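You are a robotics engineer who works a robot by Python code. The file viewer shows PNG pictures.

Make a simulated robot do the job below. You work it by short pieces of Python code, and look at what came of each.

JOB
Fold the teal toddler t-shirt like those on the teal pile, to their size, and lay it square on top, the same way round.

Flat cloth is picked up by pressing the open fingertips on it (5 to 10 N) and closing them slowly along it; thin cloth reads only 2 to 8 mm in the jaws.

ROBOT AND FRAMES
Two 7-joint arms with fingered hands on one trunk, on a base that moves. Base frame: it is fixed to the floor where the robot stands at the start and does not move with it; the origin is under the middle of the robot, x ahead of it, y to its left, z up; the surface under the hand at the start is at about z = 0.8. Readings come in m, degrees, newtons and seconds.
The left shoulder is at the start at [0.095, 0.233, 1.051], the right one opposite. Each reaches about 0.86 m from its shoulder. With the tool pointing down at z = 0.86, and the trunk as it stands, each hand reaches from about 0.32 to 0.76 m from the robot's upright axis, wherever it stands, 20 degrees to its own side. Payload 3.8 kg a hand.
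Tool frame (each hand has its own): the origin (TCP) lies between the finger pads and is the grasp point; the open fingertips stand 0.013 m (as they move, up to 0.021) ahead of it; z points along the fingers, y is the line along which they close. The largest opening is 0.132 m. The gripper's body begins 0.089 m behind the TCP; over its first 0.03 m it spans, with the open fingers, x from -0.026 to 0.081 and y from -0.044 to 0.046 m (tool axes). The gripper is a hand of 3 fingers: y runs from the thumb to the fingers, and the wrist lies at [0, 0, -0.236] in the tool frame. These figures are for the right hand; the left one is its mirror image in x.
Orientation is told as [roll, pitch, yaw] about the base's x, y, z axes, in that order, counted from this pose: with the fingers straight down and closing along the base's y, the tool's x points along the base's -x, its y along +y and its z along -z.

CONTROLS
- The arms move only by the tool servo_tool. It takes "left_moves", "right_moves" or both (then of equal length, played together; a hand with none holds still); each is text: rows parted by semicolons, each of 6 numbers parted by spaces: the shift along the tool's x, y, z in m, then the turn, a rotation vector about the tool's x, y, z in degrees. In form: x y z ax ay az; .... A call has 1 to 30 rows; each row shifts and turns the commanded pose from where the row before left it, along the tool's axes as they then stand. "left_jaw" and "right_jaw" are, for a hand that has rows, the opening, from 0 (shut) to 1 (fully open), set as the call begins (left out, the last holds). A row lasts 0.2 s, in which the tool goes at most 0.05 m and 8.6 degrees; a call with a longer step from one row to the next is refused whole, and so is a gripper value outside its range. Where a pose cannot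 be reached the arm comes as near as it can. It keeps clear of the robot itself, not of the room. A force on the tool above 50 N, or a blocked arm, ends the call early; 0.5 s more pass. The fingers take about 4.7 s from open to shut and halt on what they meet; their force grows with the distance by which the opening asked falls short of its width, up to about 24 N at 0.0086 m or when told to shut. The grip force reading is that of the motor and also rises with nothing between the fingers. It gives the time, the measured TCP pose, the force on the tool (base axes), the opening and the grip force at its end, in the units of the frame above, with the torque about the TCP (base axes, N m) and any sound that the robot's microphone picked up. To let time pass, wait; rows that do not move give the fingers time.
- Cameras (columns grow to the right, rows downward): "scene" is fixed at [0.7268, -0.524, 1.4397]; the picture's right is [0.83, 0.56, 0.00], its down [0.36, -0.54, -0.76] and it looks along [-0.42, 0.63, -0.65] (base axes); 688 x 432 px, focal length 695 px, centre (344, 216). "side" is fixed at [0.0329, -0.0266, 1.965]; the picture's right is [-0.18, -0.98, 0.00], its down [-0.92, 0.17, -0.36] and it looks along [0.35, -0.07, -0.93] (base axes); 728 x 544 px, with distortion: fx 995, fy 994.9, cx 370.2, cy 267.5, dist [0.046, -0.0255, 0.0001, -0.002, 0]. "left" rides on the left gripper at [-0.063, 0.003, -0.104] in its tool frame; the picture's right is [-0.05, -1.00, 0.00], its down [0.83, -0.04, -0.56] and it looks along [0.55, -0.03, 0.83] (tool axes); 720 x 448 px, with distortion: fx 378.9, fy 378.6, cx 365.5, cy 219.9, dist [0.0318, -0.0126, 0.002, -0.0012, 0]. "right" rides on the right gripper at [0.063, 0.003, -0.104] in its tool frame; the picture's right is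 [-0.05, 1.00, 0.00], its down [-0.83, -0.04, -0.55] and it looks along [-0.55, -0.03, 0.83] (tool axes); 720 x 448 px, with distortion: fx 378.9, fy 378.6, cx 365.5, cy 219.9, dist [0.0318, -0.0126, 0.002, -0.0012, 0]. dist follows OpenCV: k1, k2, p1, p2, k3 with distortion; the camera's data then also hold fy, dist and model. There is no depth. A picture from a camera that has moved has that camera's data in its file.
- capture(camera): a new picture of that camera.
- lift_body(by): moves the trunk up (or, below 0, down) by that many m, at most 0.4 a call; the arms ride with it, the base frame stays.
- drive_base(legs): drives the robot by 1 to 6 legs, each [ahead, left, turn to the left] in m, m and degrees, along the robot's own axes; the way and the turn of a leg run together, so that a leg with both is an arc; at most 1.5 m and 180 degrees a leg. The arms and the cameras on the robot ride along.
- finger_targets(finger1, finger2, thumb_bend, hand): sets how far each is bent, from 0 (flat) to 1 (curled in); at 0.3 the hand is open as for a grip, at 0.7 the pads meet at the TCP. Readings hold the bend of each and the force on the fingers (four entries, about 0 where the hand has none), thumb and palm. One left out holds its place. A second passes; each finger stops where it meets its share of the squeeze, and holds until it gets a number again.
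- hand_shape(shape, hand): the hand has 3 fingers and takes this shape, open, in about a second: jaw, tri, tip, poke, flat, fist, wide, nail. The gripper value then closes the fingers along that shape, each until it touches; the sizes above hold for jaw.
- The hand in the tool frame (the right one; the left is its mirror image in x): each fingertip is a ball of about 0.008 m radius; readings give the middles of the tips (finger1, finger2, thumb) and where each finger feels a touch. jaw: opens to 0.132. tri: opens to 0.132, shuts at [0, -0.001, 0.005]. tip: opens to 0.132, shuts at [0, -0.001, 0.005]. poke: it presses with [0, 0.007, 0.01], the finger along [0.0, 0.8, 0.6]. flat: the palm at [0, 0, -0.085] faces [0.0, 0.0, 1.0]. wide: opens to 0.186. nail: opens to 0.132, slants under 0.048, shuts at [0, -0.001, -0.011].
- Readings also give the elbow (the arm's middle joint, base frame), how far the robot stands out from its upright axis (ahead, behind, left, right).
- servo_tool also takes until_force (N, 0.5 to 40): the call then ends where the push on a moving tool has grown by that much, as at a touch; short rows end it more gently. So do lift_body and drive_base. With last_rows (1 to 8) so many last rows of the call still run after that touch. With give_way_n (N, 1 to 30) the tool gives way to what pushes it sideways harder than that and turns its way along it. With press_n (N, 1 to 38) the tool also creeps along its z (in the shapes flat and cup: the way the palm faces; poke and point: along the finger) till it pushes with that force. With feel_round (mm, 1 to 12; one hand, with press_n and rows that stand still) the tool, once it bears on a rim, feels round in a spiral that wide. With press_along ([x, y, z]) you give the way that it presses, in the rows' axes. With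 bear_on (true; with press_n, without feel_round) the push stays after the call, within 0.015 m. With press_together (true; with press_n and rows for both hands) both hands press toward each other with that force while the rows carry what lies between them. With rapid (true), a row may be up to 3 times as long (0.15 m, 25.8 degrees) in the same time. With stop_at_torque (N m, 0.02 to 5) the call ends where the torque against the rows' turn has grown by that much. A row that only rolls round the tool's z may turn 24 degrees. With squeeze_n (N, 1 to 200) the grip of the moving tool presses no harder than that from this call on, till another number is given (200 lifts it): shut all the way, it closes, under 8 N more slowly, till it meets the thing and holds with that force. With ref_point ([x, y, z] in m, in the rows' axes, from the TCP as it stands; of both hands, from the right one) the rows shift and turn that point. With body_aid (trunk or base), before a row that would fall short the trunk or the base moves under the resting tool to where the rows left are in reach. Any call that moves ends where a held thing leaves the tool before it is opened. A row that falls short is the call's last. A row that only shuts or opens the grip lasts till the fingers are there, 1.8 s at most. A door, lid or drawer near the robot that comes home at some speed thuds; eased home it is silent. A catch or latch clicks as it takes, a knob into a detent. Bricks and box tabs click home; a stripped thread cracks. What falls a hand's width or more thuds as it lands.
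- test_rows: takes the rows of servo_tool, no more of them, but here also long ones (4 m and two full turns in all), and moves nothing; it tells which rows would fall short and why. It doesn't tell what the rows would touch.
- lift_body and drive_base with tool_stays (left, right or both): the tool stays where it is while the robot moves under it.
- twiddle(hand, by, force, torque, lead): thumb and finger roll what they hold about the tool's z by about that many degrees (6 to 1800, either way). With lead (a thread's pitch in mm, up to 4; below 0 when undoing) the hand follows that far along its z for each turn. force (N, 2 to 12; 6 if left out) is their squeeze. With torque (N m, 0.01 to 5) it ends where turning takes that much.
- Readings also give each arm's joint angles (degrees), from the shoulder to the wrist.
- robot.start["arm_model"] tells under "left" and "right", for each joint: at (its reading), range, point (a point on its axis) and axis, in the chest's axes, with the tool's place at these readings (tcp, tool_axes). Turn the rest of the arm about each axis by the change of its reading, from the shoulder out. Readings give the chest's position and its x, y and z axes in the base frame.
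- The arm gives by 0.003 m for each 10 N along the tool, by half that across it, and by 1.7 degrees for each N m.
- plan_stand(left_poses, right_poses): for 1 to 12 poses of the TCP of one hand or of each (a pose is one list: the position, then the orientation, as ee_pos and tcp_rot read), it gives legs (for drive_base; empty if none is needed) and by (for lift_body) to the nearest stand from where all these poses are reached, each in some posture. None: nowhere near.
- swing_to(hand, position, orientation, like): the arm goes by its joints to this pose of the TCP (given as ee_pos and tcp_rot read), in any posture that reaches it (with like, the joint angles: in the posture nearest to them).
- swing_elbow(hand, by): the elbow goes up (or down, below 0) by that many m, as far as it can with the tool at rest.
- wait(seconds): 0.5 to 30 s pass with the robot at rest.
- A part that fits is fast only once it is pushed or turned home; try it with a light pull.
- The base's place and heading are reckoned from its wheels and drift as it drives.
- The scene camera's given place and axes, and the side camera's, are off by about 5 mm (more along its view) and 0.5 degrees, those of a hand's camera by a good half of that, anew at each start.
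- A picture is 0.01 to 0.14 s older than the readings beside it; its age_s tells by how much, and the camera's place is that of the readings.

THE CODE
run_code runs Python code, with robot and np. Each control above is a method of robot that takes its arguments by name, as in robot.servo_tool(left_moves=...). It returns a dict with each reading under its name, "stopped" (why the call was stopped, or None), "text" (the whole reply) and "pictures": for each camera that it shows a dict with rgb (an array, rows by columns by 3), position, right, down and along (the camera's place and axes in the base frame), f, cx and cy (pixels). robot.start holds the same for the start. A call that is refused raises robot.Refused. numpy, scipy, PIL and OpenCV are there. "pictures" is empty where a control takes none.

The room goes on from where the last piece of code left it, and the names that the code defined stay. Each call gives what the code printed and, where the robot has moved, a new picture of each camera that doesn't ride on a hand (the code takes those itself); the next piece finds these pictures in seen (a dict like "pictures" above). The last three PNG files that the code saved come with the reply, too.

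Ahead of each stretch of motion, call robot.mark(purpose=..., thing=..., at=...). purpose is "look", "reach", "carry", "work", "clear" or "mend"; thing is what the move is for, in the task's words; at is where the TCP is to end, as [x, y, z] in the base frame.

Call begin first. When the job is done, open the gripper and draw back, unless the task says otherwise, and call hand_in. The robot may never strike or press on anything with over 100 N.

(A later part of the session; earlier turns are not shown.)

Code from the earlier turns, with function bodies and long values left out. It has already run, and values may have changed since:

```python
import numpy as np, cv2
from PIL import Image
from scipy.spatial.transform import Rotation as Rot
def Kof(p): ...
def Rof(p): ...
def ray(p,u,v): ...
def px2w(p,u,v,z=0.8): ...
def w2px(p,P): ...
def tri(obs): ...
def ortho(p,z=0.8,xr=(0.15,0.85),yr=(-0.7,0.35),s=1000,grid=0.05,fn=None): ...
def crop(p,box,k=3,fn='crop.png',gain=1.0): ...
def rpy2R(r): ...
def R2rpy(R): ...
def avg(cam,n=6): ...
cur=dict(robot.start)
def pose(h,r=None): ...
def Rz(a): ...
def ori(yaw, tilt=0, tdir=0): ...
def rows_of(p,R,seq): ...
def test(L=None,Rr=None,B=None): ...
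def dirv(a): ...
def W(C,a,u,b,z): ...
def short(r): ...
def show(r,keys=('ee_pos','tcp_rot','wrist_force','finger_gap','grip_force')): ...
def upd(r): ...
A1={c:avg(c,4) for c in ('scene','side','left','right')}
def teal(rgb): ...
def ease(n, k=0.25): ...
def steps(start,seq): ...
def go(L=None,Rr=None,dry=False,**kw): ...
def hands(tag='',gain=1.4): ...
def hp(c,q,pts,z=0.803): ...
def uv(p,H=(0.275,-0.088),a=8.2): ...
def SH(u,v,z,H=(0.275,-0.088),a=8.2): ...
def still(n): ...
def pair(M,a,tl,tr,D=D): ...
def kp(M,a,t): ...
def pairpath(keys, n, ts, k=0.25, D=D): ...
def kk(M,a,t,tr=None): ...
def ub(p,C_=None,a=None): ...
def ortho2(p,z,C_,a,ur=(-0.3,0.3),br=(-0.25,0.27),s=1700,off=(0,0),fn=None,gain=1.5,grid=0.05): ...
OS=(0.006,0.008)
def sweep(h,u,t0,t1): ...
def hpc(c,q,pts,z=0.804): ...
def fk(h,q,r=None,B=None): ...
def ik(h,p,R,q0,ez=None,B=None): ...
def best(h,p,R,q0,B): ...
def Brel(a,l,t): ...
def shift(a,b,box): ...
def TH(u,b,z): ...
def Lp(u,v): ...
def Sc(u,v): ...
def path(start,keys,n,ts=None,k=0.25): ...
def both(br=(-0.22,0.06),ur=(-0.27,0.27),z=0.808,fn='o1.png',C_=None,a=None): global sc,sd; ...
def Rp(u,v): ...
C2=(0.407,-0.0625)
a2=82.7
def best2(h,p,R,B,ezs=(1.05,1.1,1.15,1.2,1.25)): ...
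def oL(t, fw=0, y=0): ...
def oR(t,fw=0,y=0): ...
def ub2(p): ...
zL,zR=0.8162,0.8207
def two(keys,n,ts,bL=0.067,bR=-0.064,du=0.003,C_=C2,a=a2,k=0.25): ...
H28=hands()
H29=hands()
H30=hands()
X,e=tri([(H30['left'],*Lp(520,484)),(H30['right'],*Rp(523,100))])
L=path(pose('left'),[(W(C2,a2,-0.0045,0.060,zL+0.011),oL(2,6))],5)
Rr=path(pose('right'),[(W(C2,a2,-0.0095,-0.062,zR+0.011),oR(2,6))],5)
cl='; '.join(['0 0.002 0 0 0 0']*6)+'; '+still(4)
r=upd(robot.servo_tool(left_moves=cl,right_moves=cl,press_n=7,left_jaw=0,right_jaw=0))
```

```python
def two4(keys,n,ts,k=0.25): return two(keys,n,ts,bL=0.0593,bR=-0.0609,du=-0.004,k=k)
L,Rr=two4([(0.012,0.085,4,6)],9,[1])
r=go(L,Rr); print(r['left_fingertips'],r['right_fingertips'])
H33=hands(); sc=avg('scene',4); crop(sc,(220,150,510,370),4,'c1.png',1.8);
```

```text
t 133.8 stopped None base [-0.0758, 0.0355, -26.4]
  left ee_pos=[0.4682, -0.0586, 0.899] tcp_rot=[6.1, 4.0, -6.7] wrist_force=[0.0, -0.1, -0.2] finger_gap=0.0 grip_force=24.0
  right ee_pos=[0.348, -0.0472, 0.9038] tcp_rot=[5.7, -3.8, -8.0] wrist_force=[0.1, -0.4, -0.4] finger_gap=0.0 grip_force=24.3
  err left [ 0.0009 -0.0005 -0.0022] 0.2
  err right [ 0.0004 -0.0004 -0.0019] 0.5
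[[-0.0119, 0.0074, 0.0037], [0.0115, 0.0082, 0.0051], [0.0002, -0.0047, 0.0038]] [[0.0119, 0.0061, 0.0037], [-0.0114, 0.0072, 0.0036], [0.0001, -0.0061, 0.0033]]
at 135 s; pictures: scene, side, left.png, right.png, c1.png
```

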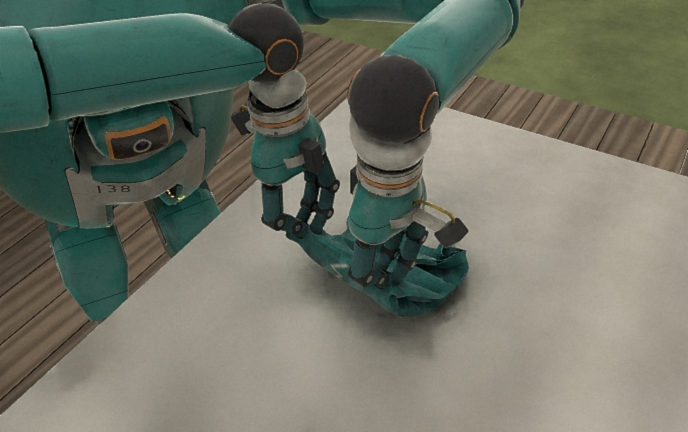

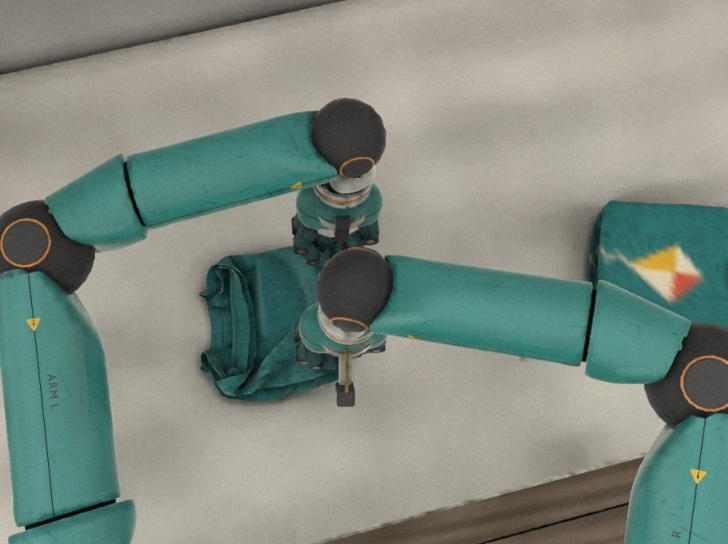

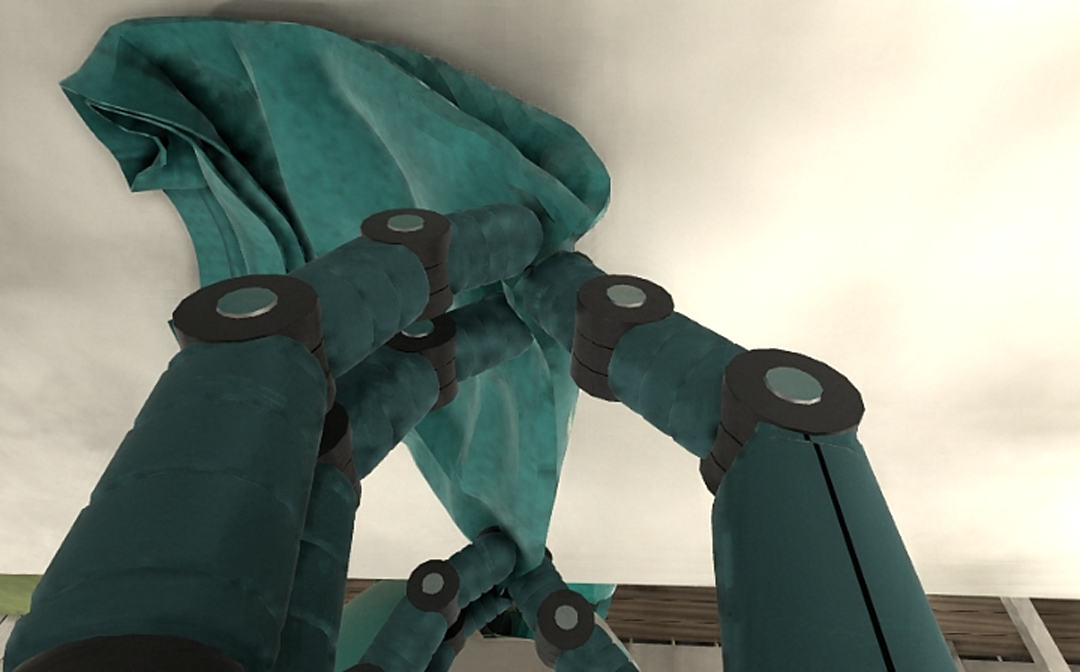

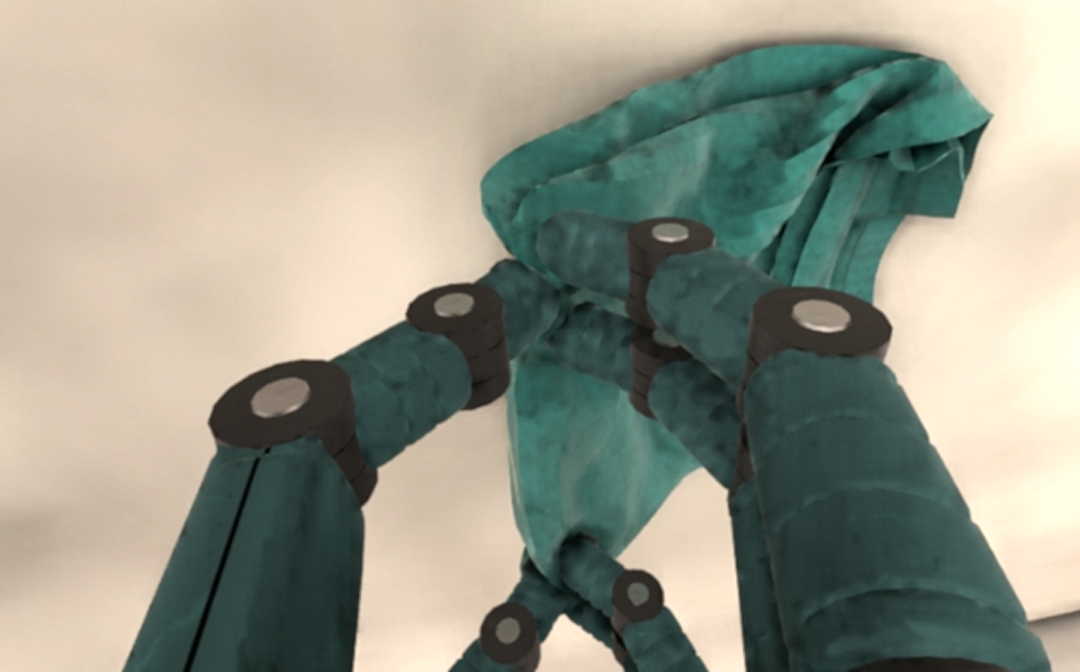

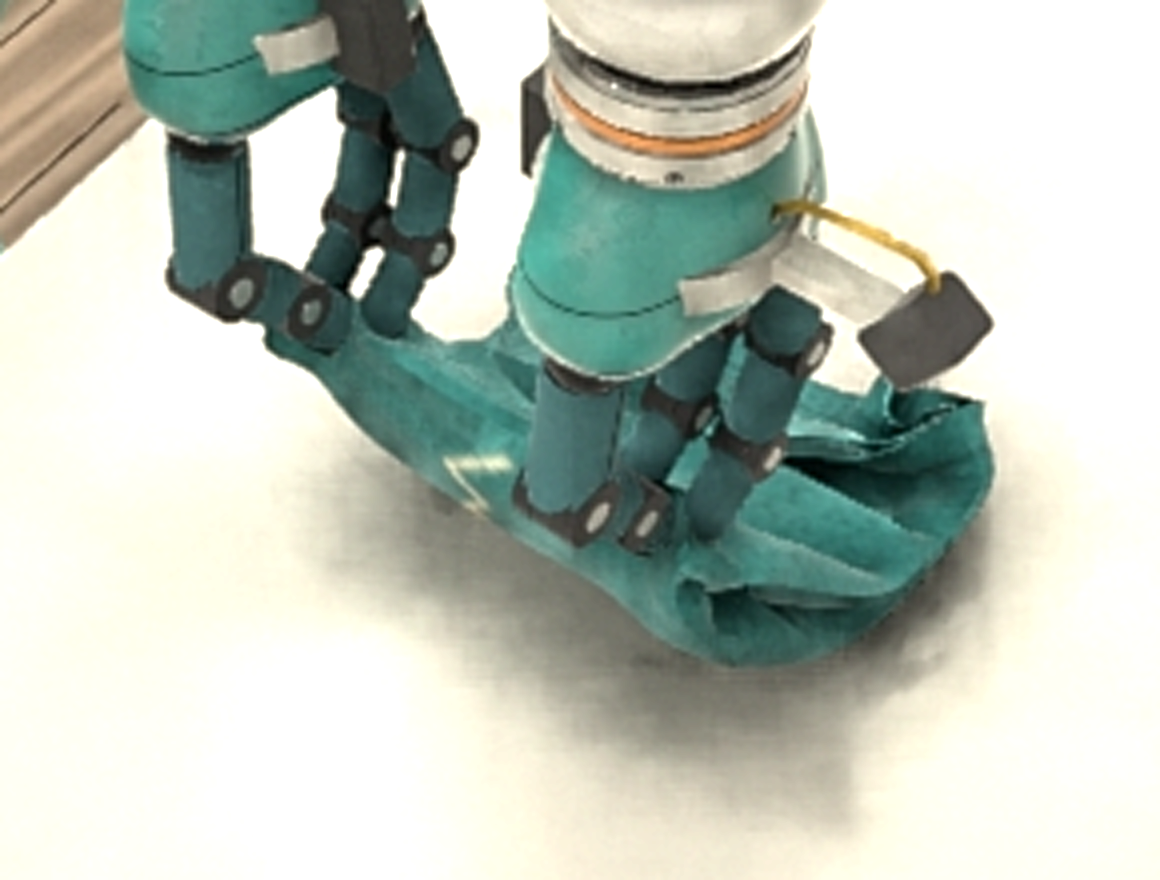

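```python
for nm,q,p_ in [('H29',H29,(905,497)),('H29',H29,(1015,400)),('H29',H29,(1050,600)),('H29',H29,(712,545)),('H28',H28,(905,475)),('H28',H28,(50,548))]:
    print(nm,p_,[np.round(px2w(q['left'],*Lp(*p_),z),2) for z in (0,0.5)],np.round(ray(q['left'],*Lp(*p_)),2))
F=(0.396,-0.368); a3=75.; f3=a3-90
def oP(h,t,fw): return Rot.from_rotvec(dirv(f3)*np.radians(fw)).as_matrix()@ori(f3,t,f3+(180 if h=='L' else 0))
for B in [(-0.10,-0.322,-34),(-0.08,-0.30,-34),(-0.07,-0.33,-30),(-0.09,-0.35,-30)]:
    ks=[(-0.14,1.11,-10),(-0.26,1.10,-20),(-0.13,0.99,-22),(-0.012,0.885,-25),(0.04,0.89,-10),(0.04,0.98,0)]
    Ls=[(W(F,a3,u,0.06,z),oP('L',5,fw)) for u,z,fw in ks]; Rs=[(W(F,a3,u,-0.06,z),oP('R',5,fw)) for u,z,fw in ks]
    print(B,short(test(Ls,Rs,B)))
```

```text
H29 (905, 497) [array([-2.66, -2.42,  0.  ]), array([-0.96, -1.08,  0.5 ])] [-0.77 -0.6  -0.22]
H29 (1015, 400) [array([-1.99, -2.86,  0.  ]), array([-0.64, -1.29,  0.5 ])] [-0.64 -0.74 -0.23]
H29 (1050, 600) [array([-12.7, -11. ,   0. ]), array([-5.69, -5.13,  0.5 ])] [-0.77 -0.64 -0.05]
H29 (712, 545) [array([-2.1 , -0.98, -0.  ]), array([-0.69, -0.41,  0.5 ])] [-0.88 -0.36 -0.31]
H28 (905, 475) [array([-1.04, -1.13,  0.  ]), array([-0.3 , -0.66,  0.5 ])] [-0.73 -0.47 -0.5 ]
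H28 (50, 548) [array([-1.27,  1.78,  0.  ]), array([-0.43,  0.9 ,  0.5 ])] [-0.64  0.67 -0.38]
(-0.1, -0.322, -34) every row is in reach
(-0.08, -0.3, -34) every row is in reach
(-0.07, -0.33, -30) every row is in reach
(-0.09, -0.35, -30) every row is in reach
at 135 s; pictures: scene, side
```

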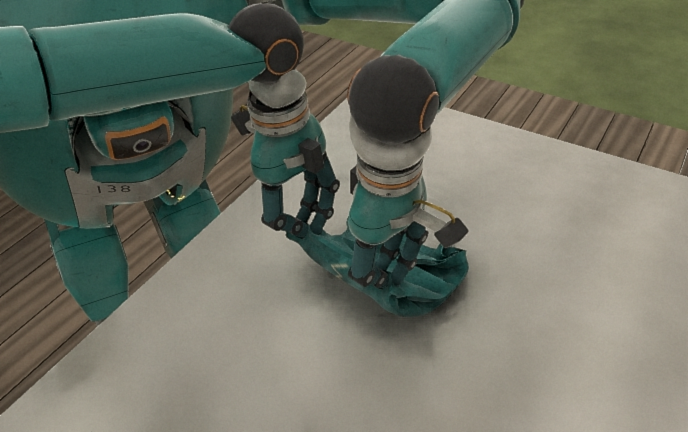

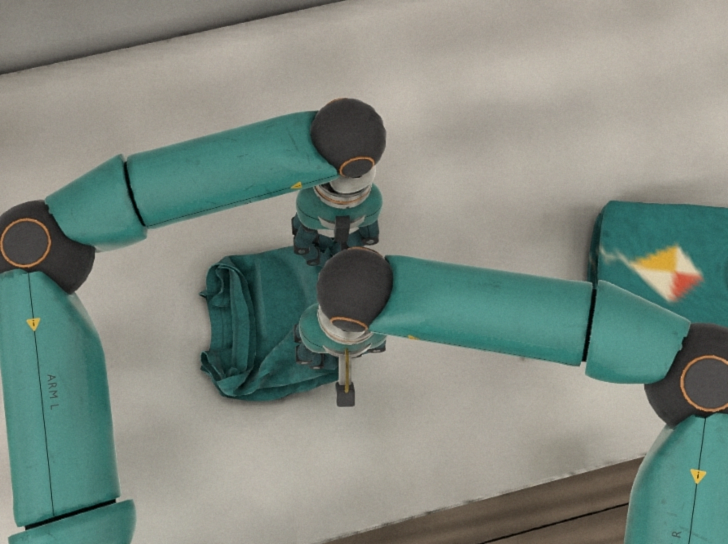

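```python
L,Rr=two4([(-0.025,0.21,5,-5),(-0.11,0.29,5,-14)],18,[0.55,1])
go(L,Rr,dry=True)
robot.mark(purpose='carry',thing='teal toddler t-shirt',at=list(map(float,L[-1][0])))
r=go(L,Rr); print(r['left_fingertips'],r['right_fingertips'])
H34={c:robot.capture(camera=c)['pictures'][c] for c in ('left','right','scene')}
for c in ('left','right'): Image.fromarray(np.clip(cv2.resize(H34[c]['rgb'],None,fx=1.5,fy=1.5)*1.4,0,255).astype(np.uint8)).save(c+'.png')
crop(H34['scene'],(120,120,460,432),3,'c1.png',1.8);
```

```text
left 18 [0.018 1.371]
right 18 [0.018 1.355]
every row is in reach
t 138.6 stopped None base [-0.0758, 0.0355, -26.4]
  left ee_pos=[0.4518, -0.1793, 1.1057] tcp_rot=[-13.9, 4.8, -8.7] wrist_force=[-0.6, 0.3, 0.2] finger_gap=0.0 grip_force=23.9
  right ee_pos=[0.3318, -0.1697, 1.1099] tcp_rot=[-13.7, -4.8, -5.8] wrist_force=[-0.2, -0.1, -0.2] finger_gap=0.0 grip_force=24.4
  err left [-0.     -0.0002 -0.0005] 0.3
  err right [-0.0003 -0.0019 -0.0008] 0.5
[[-0.0119, 0.0074, 0.0037], [0.0125, 0.0075, 0.0054], [0.0002, -0.0047, 0.0038]] [[0.0119, 0.0061, 0.0037], [-0.0114, 0.0072, 0.0036], [0.0001, -0.0061, 0.0033]]
at 139 s; pictures: scene, side, left.png, right.png, c1.png
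```

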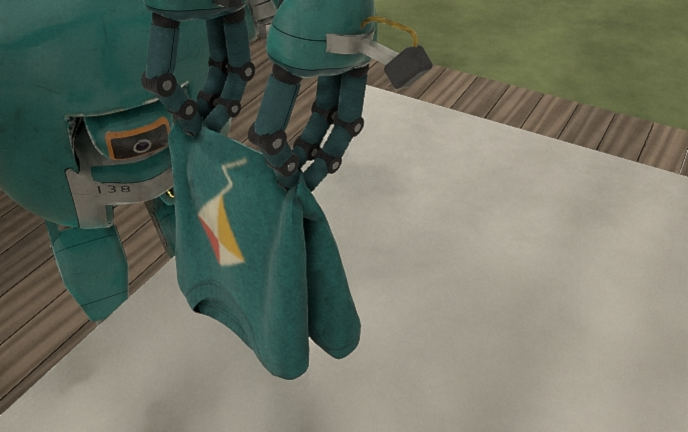

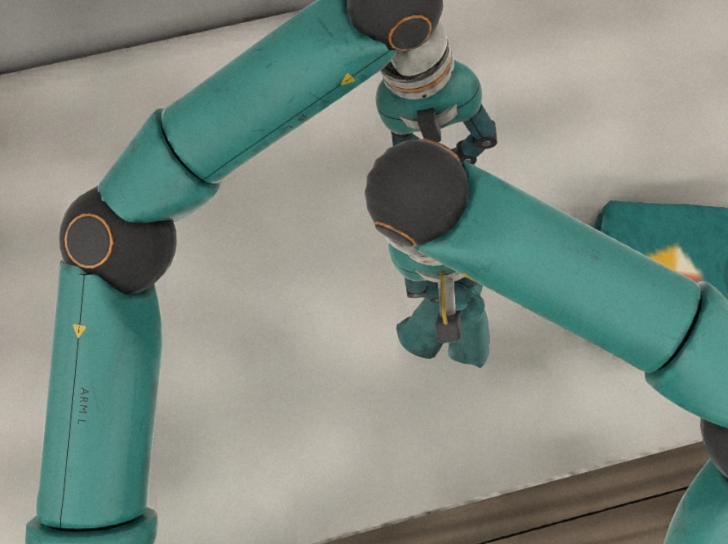

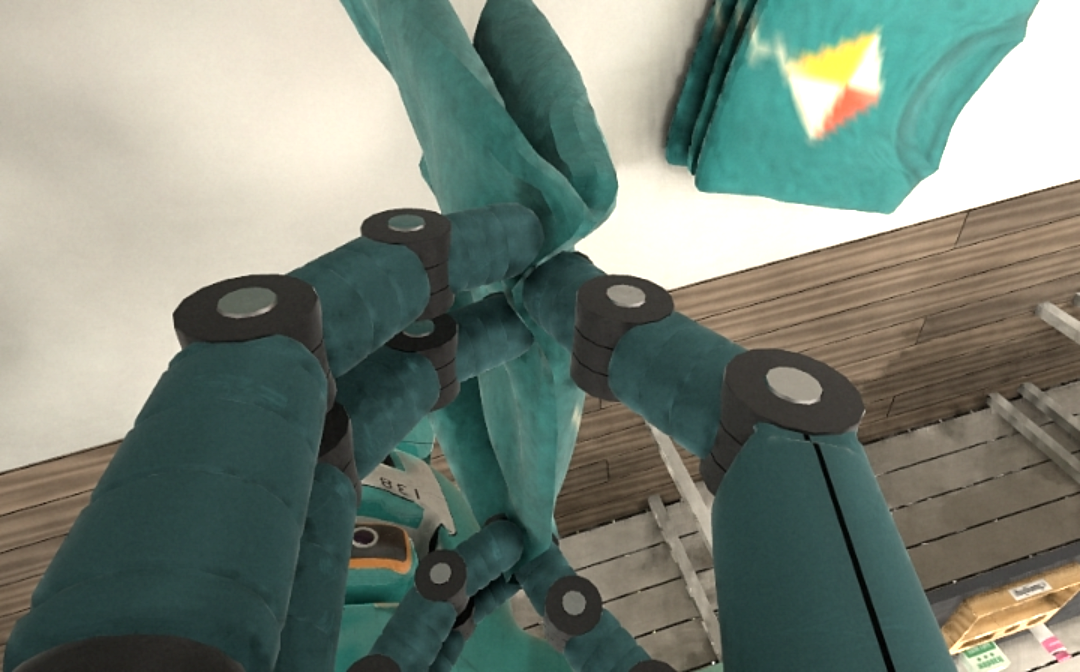

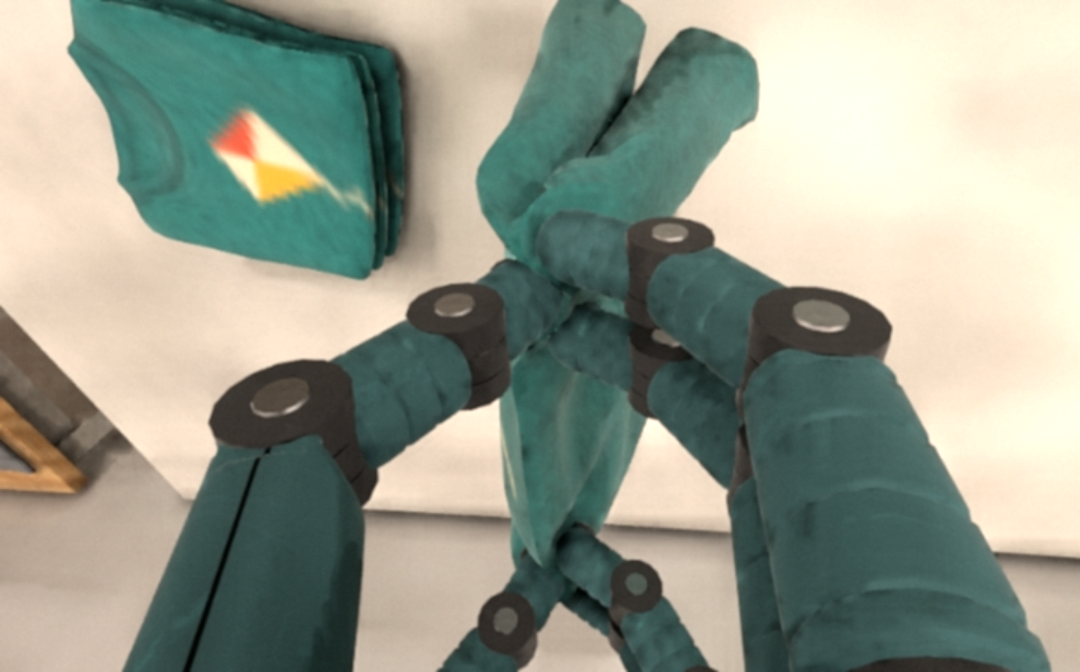

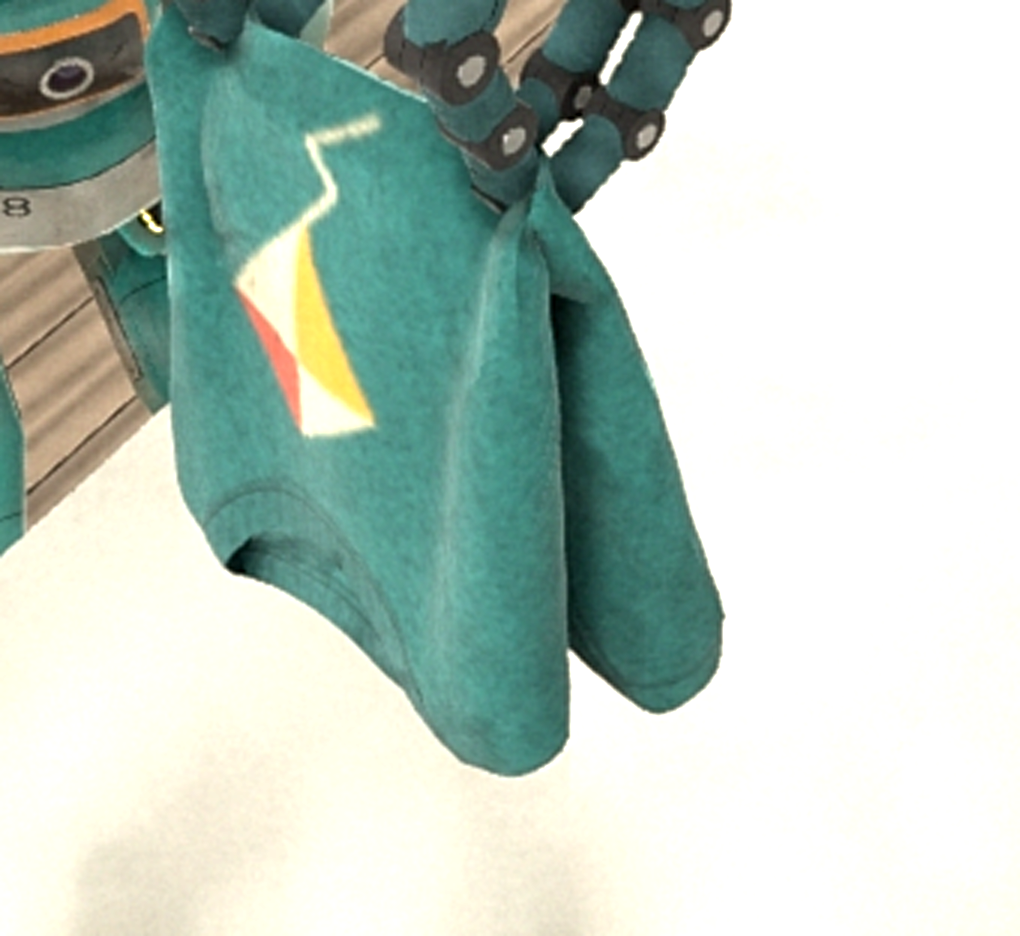

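```python
def ub3(p): return ub(p,F,a3)
X,e=tri([(seen['side'],428,357),(H34['right'],*Rp(695,30))]); print('hem near',ub2(X),X[2],e)
X,e=tri([(seen['side'],400,333),(H34['right'],*Rp(752,60))]); print('hem near 2',ub2(X),X[2],e)
for z in (0.88,0.89,0.90): print(z,'neck tip',ub2(px2w(H34['scene'],197,310,z)),'far collar',ub2(px2w(H34['scene'],290,379,z)),'far hem',ub2(px2w(H34['scene'],340,358,z)))
print(ub2(pose('left')[0]))
# pile: kite points from both hand cameras
for l_,r_ in [((845,88),(254,160)),((882,97),(211,145)),((879,31),(262,204)),((817,139),(246,109)),((786,63),(323,181))]:
    X,e=tri([(H34['left'],*Lp(*l_)),(H34['right'],*Rp(*r_))]); print('kite',ub3(X),X[2].round(4),e)
a_=ortho2(H34['right'],0.858,F,a3,ur=(-0.28,0.06),br=(-0.13,0.13),s=2000,gain=1.2,grid=0.025)
q=dict(H34['left']); q['cx']-=13/1.5; q['cy']-=11/1.5
b_=ortho2(q,0.853,F,a3,ur=(-0.28,0.06),br=(-0.13,0.13),s=2000,gain=1.2,grid=0.025)
c_=ortho2(A1['side'],0.855,F,a3,ur=(-0.28,0.06),br=(-0.13,0.13),s=2000,off=OS,gain=1.3,grid=0.025)
d_=ortho2(A1['right'],0.858,F,a3,ur=(-0.28,0.06),br=(-0.13,0.13),s=2000,gain=1.3,grid=0.025)
Image.fromarray(np.vstack([np.hstack([a_,b_]),np.hstack([c_,d_])])).save('o1.png')
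```

```text
hem near [-0.0966 -0.059 ] 0.8337128968459976 [np.float64(0.0021), np.float64(0.0021)]
hem near 2 [-0.0653 -0.0575] 0.9136224765579689 [np.float64(0.0043), np.float64(0.0043)]
0.88 neck tip [-0.1442 -0.0727] far collar [-0.1422  0.0649] far hem [-0.0912  0.0847]
0.89 neck tip [-0.1491 -0.0647] far collar [-0.1472  0.0705] far hem [-0.097   0.0899]
0.9 neck tip [-0.154  -0.0567] far collar [-0.1521  0.076 ] far hem [-0.1028  0.0951]
[-0.1102  0.0593]
kite [-0.0873  0.0047] 0.8638 [np.float64(0.0051), np.float64(0.0051)]
kite [-0.1234  0.0015] 0.8606 [np.float64(0.0044), np.float64(0.0044)]
kite [-0.0911  0.0407] 0.8638 [np.float64(0.0047), np.float64(0.0047)]
kite [-0.0852 -0.0314] 0.8622 [np.float64(0.0043), np.float64(0.0043)]
kite [-0.0382  0.0137] 0.8585 [np.float64(0.0054), np.float64(0.0054)]
at 139 s; pictures: o1.png
```

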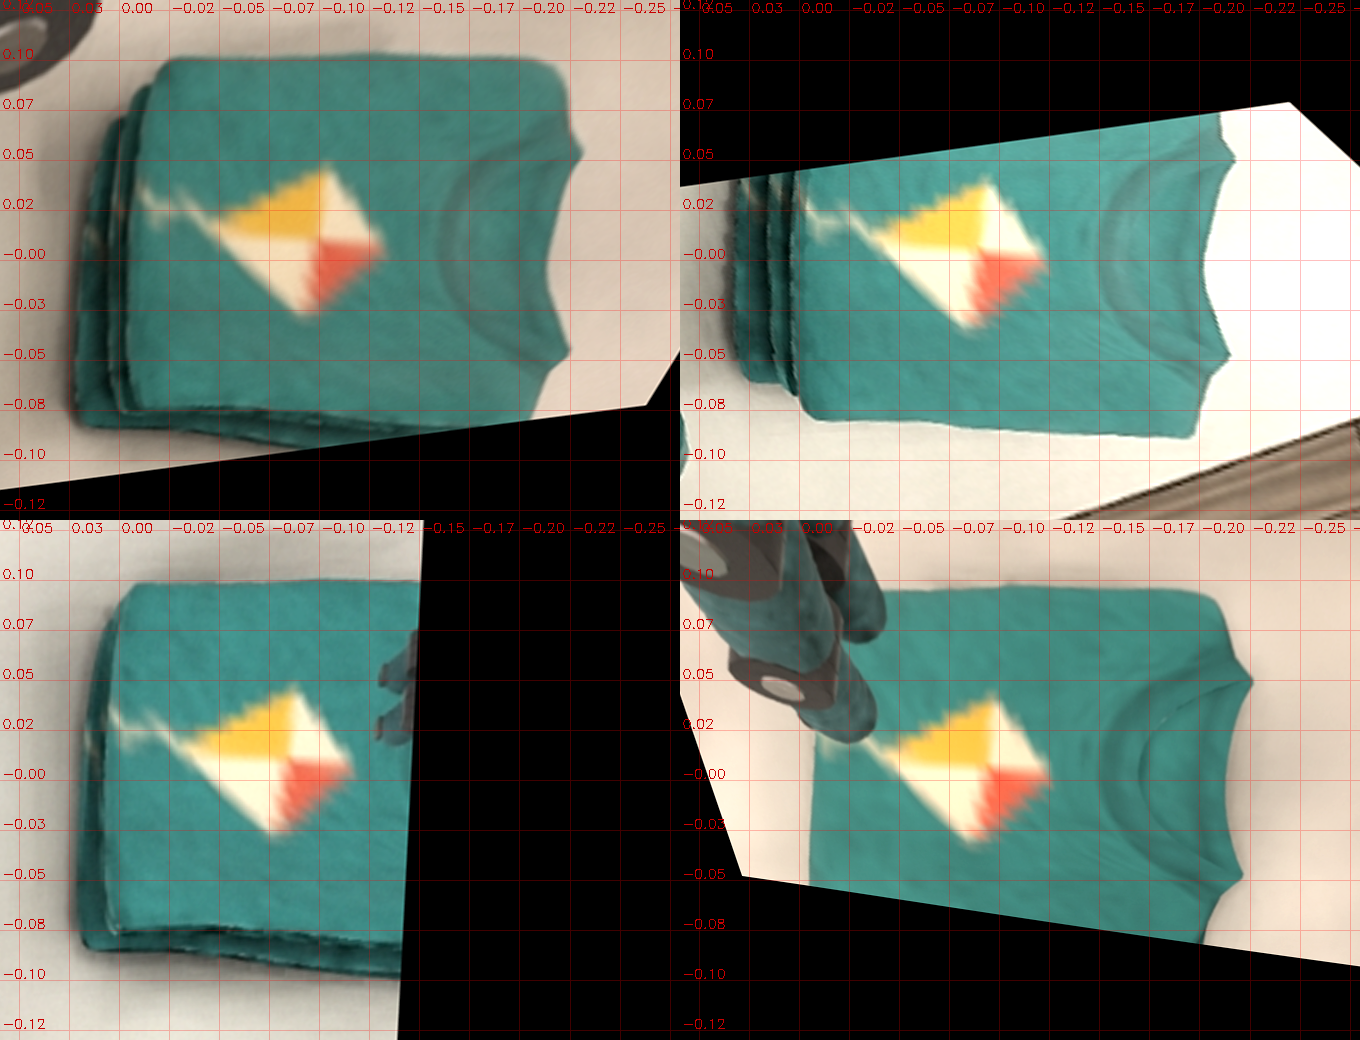

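```python
F=(0.4053,-0.3685); a3=73.3; f3=a3-90
b0=np.array(cur['robot x, y, heading']); dth=a3-a2
Wp=W(C2,a2,0.13,0.0,0)
B4=np.array([F[0],F[1],0])+Rz(dth)@(np.array([b0[0],b0[1],0])-Wp)
d=Rz(-(b0[2]+dth/2))@(B4-[b0[0],b0[1],0]); print(B4,d,dth)
robot.mark(purpose='carry',thing='teal toddler t-shirt',at=list(map(float,W(F,a3,-0.24,0.06,1.106))))
r=upd(robot.drive_base(legs=[[float(d[0]),float(d[1]),float(dth)]],until_force=20)); show(r)
print(ub3(pose('left')[0]),ub3(pose('right')[0]),r['left_fingertips'],r['right_fingertips'])
def hands1(gain=1.4):
    q={c:robot.capture(camera=c)['pictures'][c] for c in ('left','right')}
    for c in q: Image.fromarray(np.clip(cv2.resize(q[c]['rgb'],None,fx=1.5,fy=1.5,interpolation=cv2.INTER_CUBIC)*float(gain),0,255).astype(np.uint8)).save(f'{c}.png')
    return q
H35=hands1(1.25)
```

```text
[-0.09236796 -0.31747908  0.        ] [ 0.16813886 -0.31080227  0.        ] -9.400000000000006
t 146.8 stopped None base [-0.0883, -0.3127, -35.3]
  left ee_pos=[0.3988, -0.6121, 1.1057] tcp_rot=[-13.9, 4.8, -17.8] wrist_force=[-0.4, 0.1, 0.6] finger_gap=0.0 grip_force=24.1
  right ee_pos=[0.2824, -0.5829, 1.1096] tcp_rot=[-13.7, -4.8, -14.9] wrist_force=[0.0, -0.5, -0.7] finger_gap=0.0 grip_force=24.1
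[-0.2352  0.0638] [-0.2407 -0.0561] [[-0.0119, 0.0074, 0.0037], [0.0125, 0.0075, 0.0054], [0.0002, -0.0047, 0.0038]] [[0.0119, 0.0061, 0.0037], [-0.0114, 0.0072, 0.0036], [0.0001, -0.0061, 0.0033]]
at 147 s; pictures: scene, side, left.png, right.png
```

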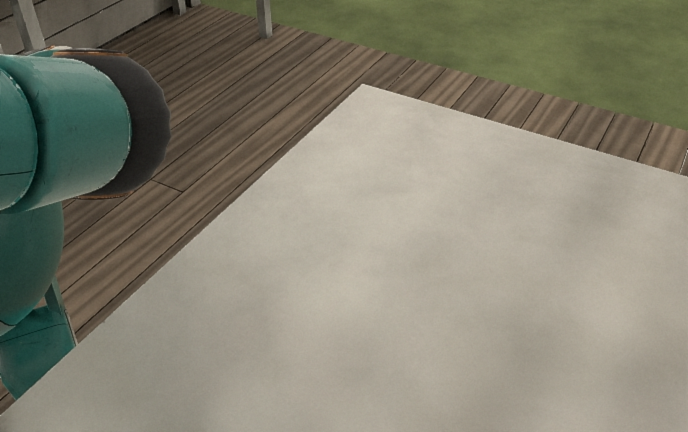

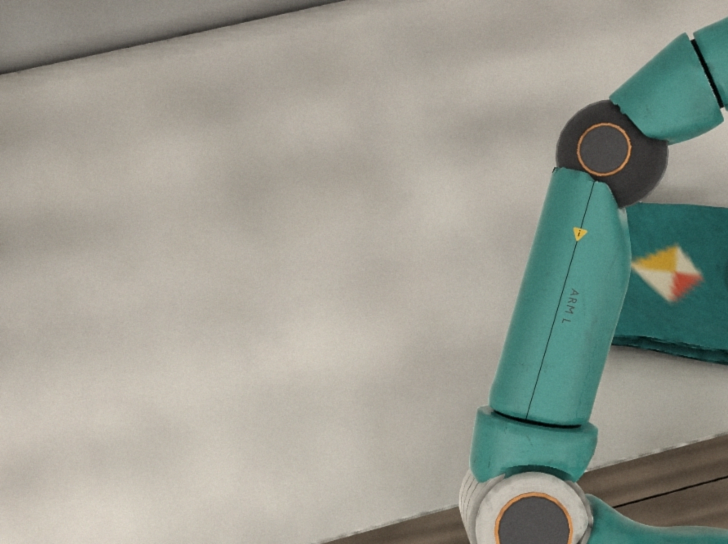

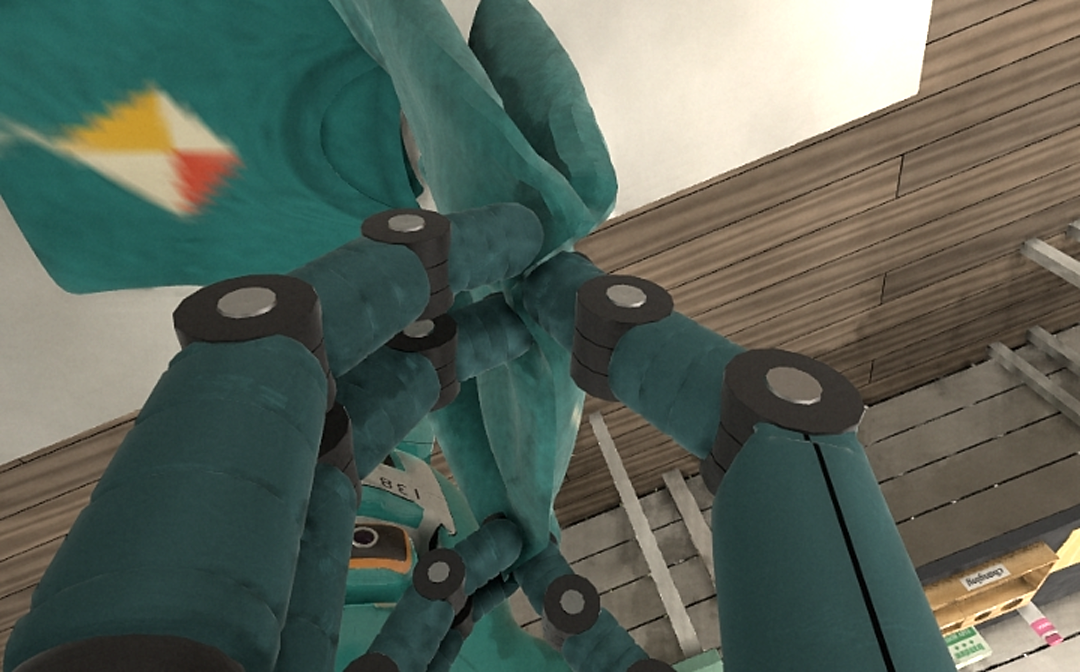

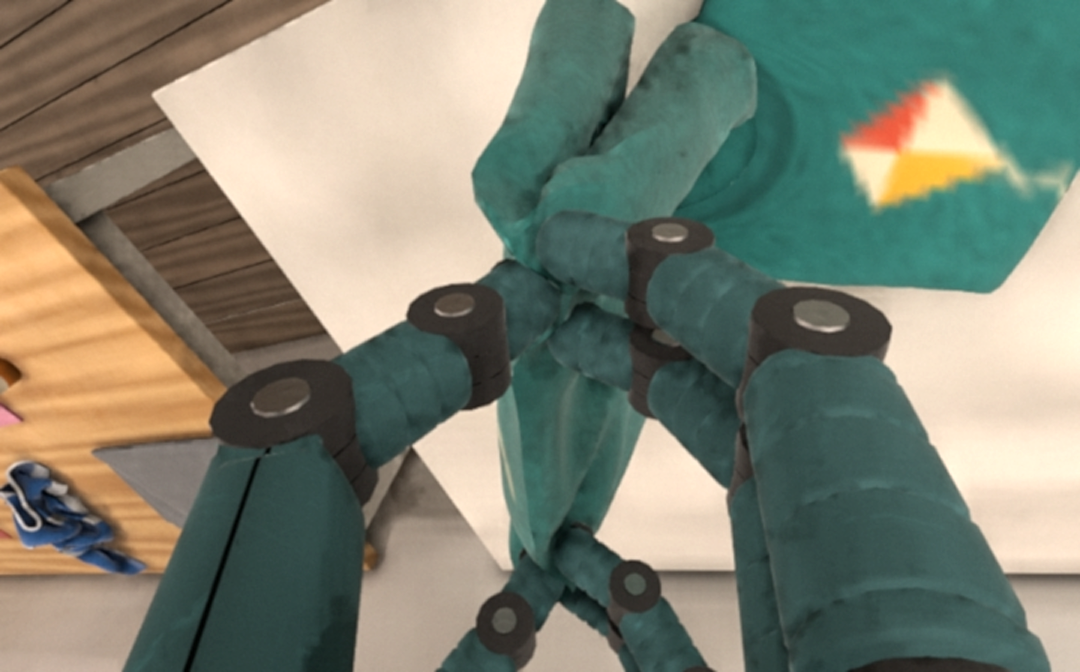

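```python
def Lc(p): q=dict(p); q['cx']-=13/1.5; q['cy']-=11/1.5; return q
def pileview(q,zr=0.858,zl=0.853,fn='o1.png',ur=(-0.28,0.06),g=1.25):
    a_=ortho2(q['right'],zr,F,a3,ur=ur,br=(-0.13,0.13),s=2000,gain=g,grid=0.025)
    b_=ortho2(Lc(q['left']),zl,F,a3,ur=ur,br=(-0.13,0.13),s=2000,gain=g,grid=0.025)
    Image.fromarray(np.hstack([a_,b_])).save(fn)
pileview(H35)
for l_,r_ in [((172,150),(895,152)),((242,162),(840,145)),((153,85),(877,210)),((187,215),(941,76)),((55,143),(1007,163))]:
    X,e=tri([(H35['left'],*Lp(*l_)),(H35['right'],*Rp(*r_))]); print('kite',ub3(X),X[2].round(4),e)
def oP(h,t,fw): return Rot.from_rotvec(dirv(f3)*np.radians(fw)).as_matrix()@ori(f3,t,f3+(180 if h=='L' else 0))
def lay(keys,n,ts,bc=0.0,k=0.25,du=-0.004,half=0.0601):
    L=path(pose('left'),[(W(F,a3,u,bc+half,z-0.002),oP('L',5,fw)) for u,z,fw in keys],n,ts,k)
    Rr=path(pose('right'),[(W(F,a3,u+du,bc-half,z+0.002),oP('R',5,fw)) for u,z,fw in keys],n,ts,k)
    return L,Rr
L,Rr=lay([(-0.29,1.095,-19),(-0.295,1.068,-20),(-0.22,1.058,-22),(-0.12,1.012,-24)],24,[0.22,0.36,0.64,1]); go(L,Rr,dry=True)
```

```text
kite [-0.0987  0.0024] 0.8617 [np.float64(0.0057), np.float64(0.0057)]
kite [-0.1309 -0.0033] 0.8685 [np.float64(0.0039), np.float64(0.0039)]
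kite [-0.0995  0.0366] 0.863 [np.float64(0.0041), np.float64(0.0041)]
kite [-0.0917 -0.0374] 0.8606 [np.float64(0.0037), np.float64(0.0037)]
kite [-0.0437  0.0071] 0.8584 [np.float64(0.004), np.float64(0.004)]
left 24 [0.017 1.191]
right 24 [0.017 1.244]
every row is in reach
at 149 s; pictures: scene, side, o1.png
```

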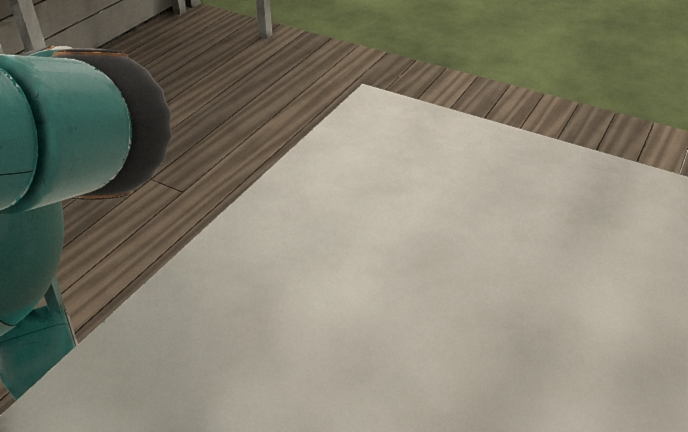

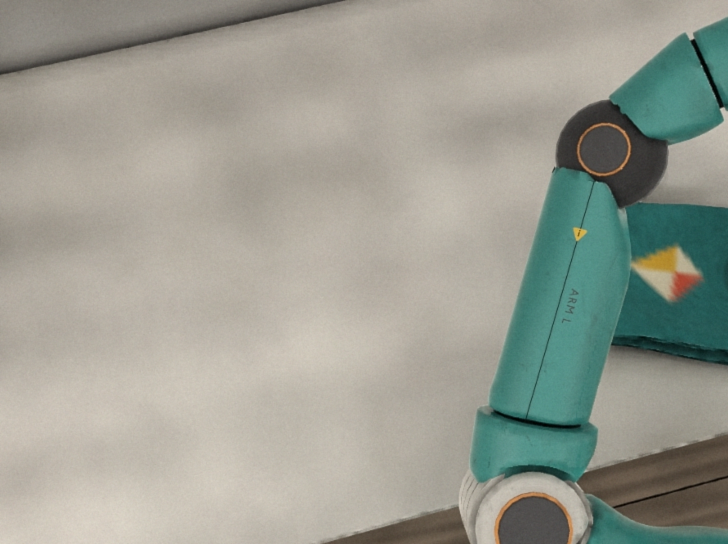

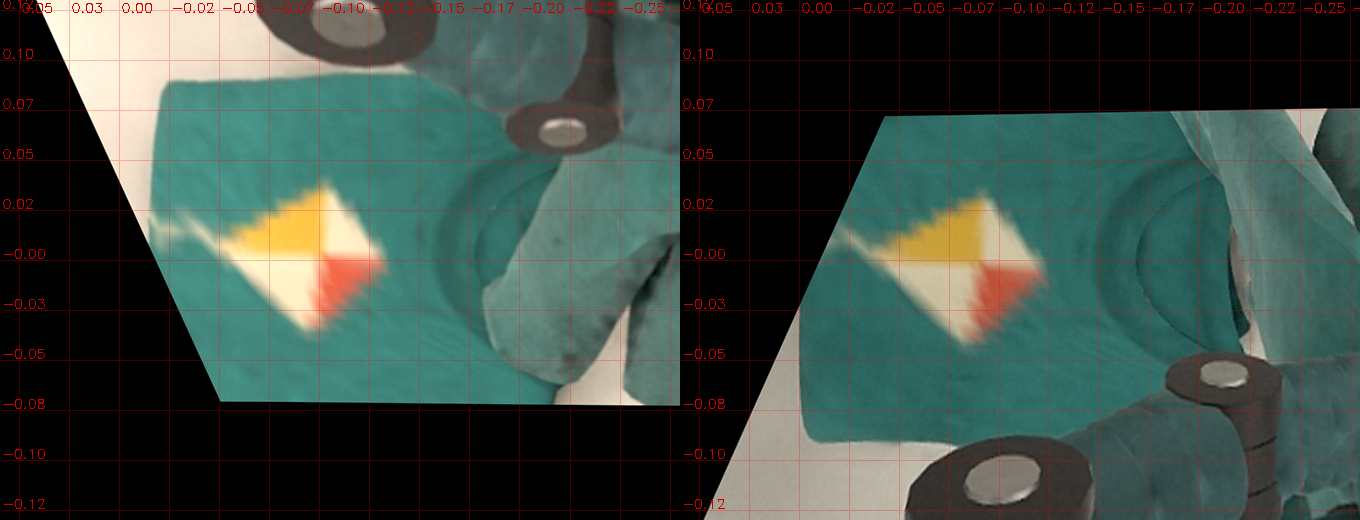

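```python
L,Rr=lay([(-0.292,1.097,-19),(-0.298,1.068,-20),(-0.225,1.057,-22),(-0.13,1.008,-24)],24,[0.22,0.36,0.64,1],bc=-0.003)
robot.mark(purpose='carry',thing='teal toddler t-shirt',at=list(map(float,W(F,a3,-0.016,0.057,0.886))))
r=go(L,Rr); print(r['left_fingertips'],r['right_fingertips'])
H36=hands1(1.3)
```

```text
t 154.2 stopped None base [-0.0883, -0.3127, -35.3]
  left ee_pos=[0.4225, -0.5091, 1.0061] tcp_rot=[-24.1, 4.4, -18.8] wrist_force=[-1.0, 0.2, 0.6] finger_gap=0.0 grip_force=24.2
  right ee_pos=[0.3065, -0.4774, 1.0101] tcp_rot=[-23.8, -4.5, -14.9] wrist_force=[0.1, -0.4, -0.3] finger_gap=0.0 grip_force=23.7
  err left [-0.0001  0.0003  0.0001] 0.2
  err right [0.0001 0.0013 0.0001] 0.4
[[-0.0119, 0.0074, 0.0037], [0.0125, 0.0075, 0.0054], [0.0, -0.005, 0.0026]] [[0.0119, 0.0061, 0.0037], [-0.0114, 0.0072, 0.0036], [0.0001, -0.0061, 0.0033]]
at 154 s; pictures: scene, side, left.png, right.png
```

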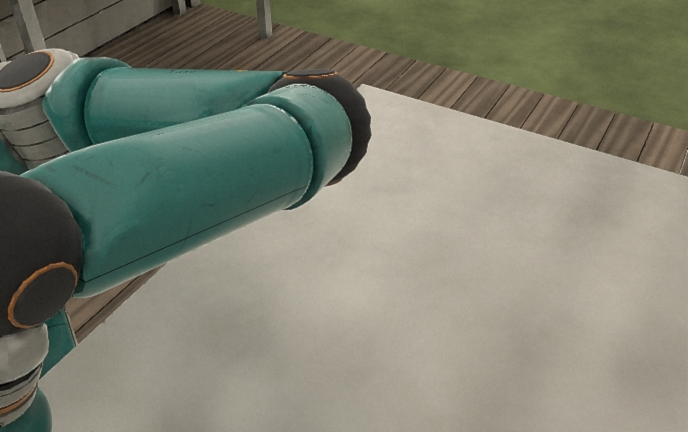

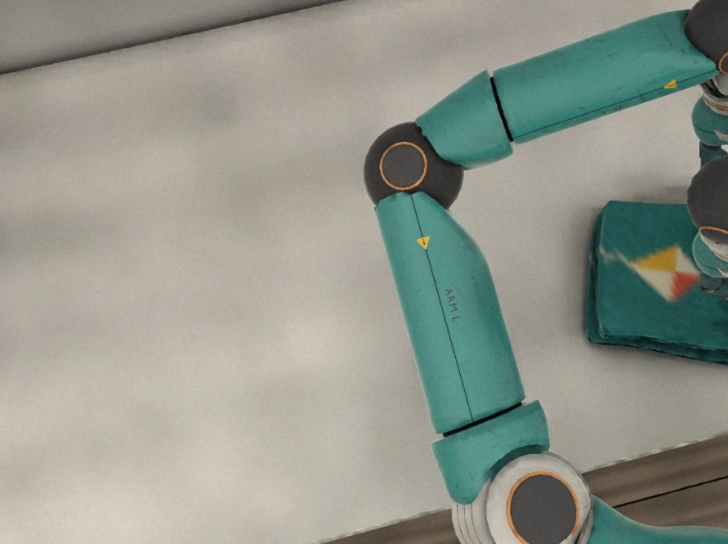

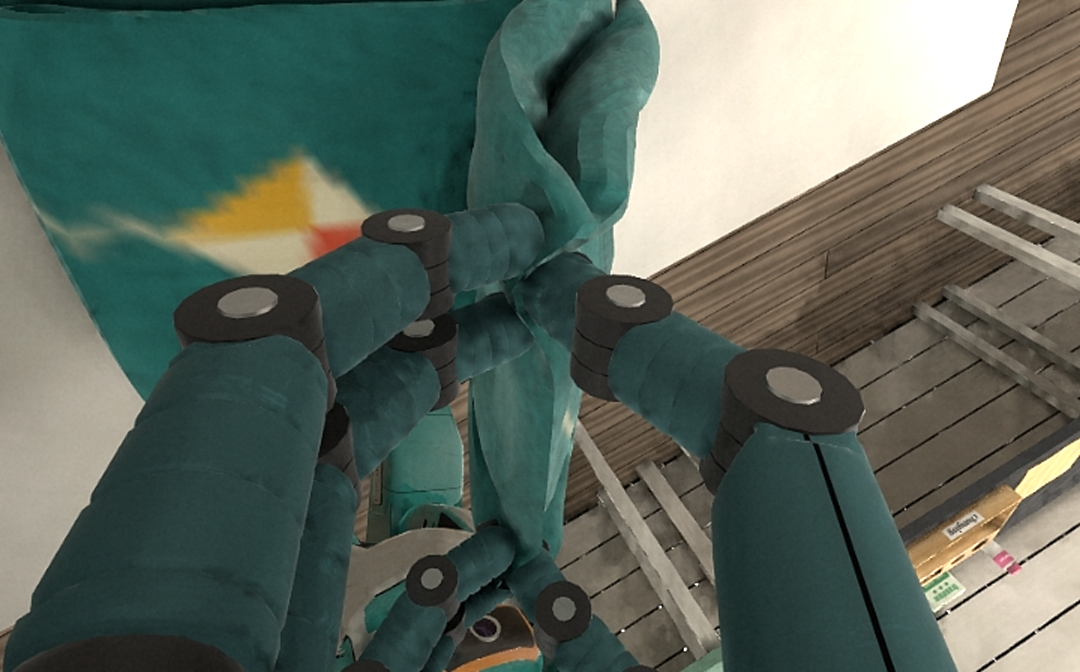

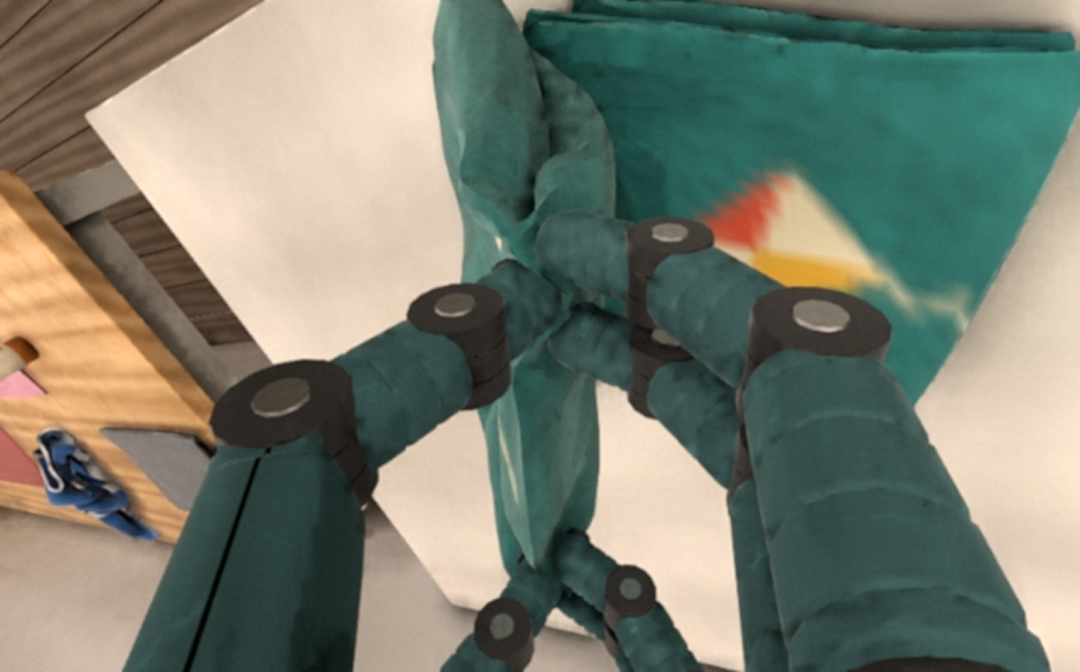

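```python
L,Rr=lay([(-0.066,0.952,-25),(-0.028,0.900,-27)],13,[0.55,1],bc=-0.003)
go(L,Rr,dry=True)
r=go(L,Rr); print(r['right_joint angles'])
H37=hands1(1.3)
sd=robot.capture(camera='side')['pictures']['side']; crop(sd,(540,170,728,390),5,'c1.png',1.6);
```

```text
left 13 [0.015 0.417]
right 13 [0.015 0.417]
every row is in reach
t 157.4 stopped None base [-0.0883, -0.3127, -35.3]
  left ee_pos=[0.4517, -0.411, 0.8984] tcp_rot=[-27.0, 4.9, -19.1] wrist_force=[-1.4, 0.2, 0.8] finger_gap=0.0 grip_force=24.4
  right ee_pos=[0.3352, -0.3822, 0.9015] tcp_rot=[-27.3, -4.7, -14.2] wrist_force=[0.1, -0.6, -0.5] finger_gap=0.0 grip_force=23.8
  err left [-0.0002  0.0007  0.0004] 0.5
  err right [-0.0005 -0.0012 -0.0005] 0.4
[150.9, -6.2, -91.4, 58.3, -71.0, 102.5, 160.6]
at 159 s; pictures: scene, side, left.png, right.png, c1.png
```

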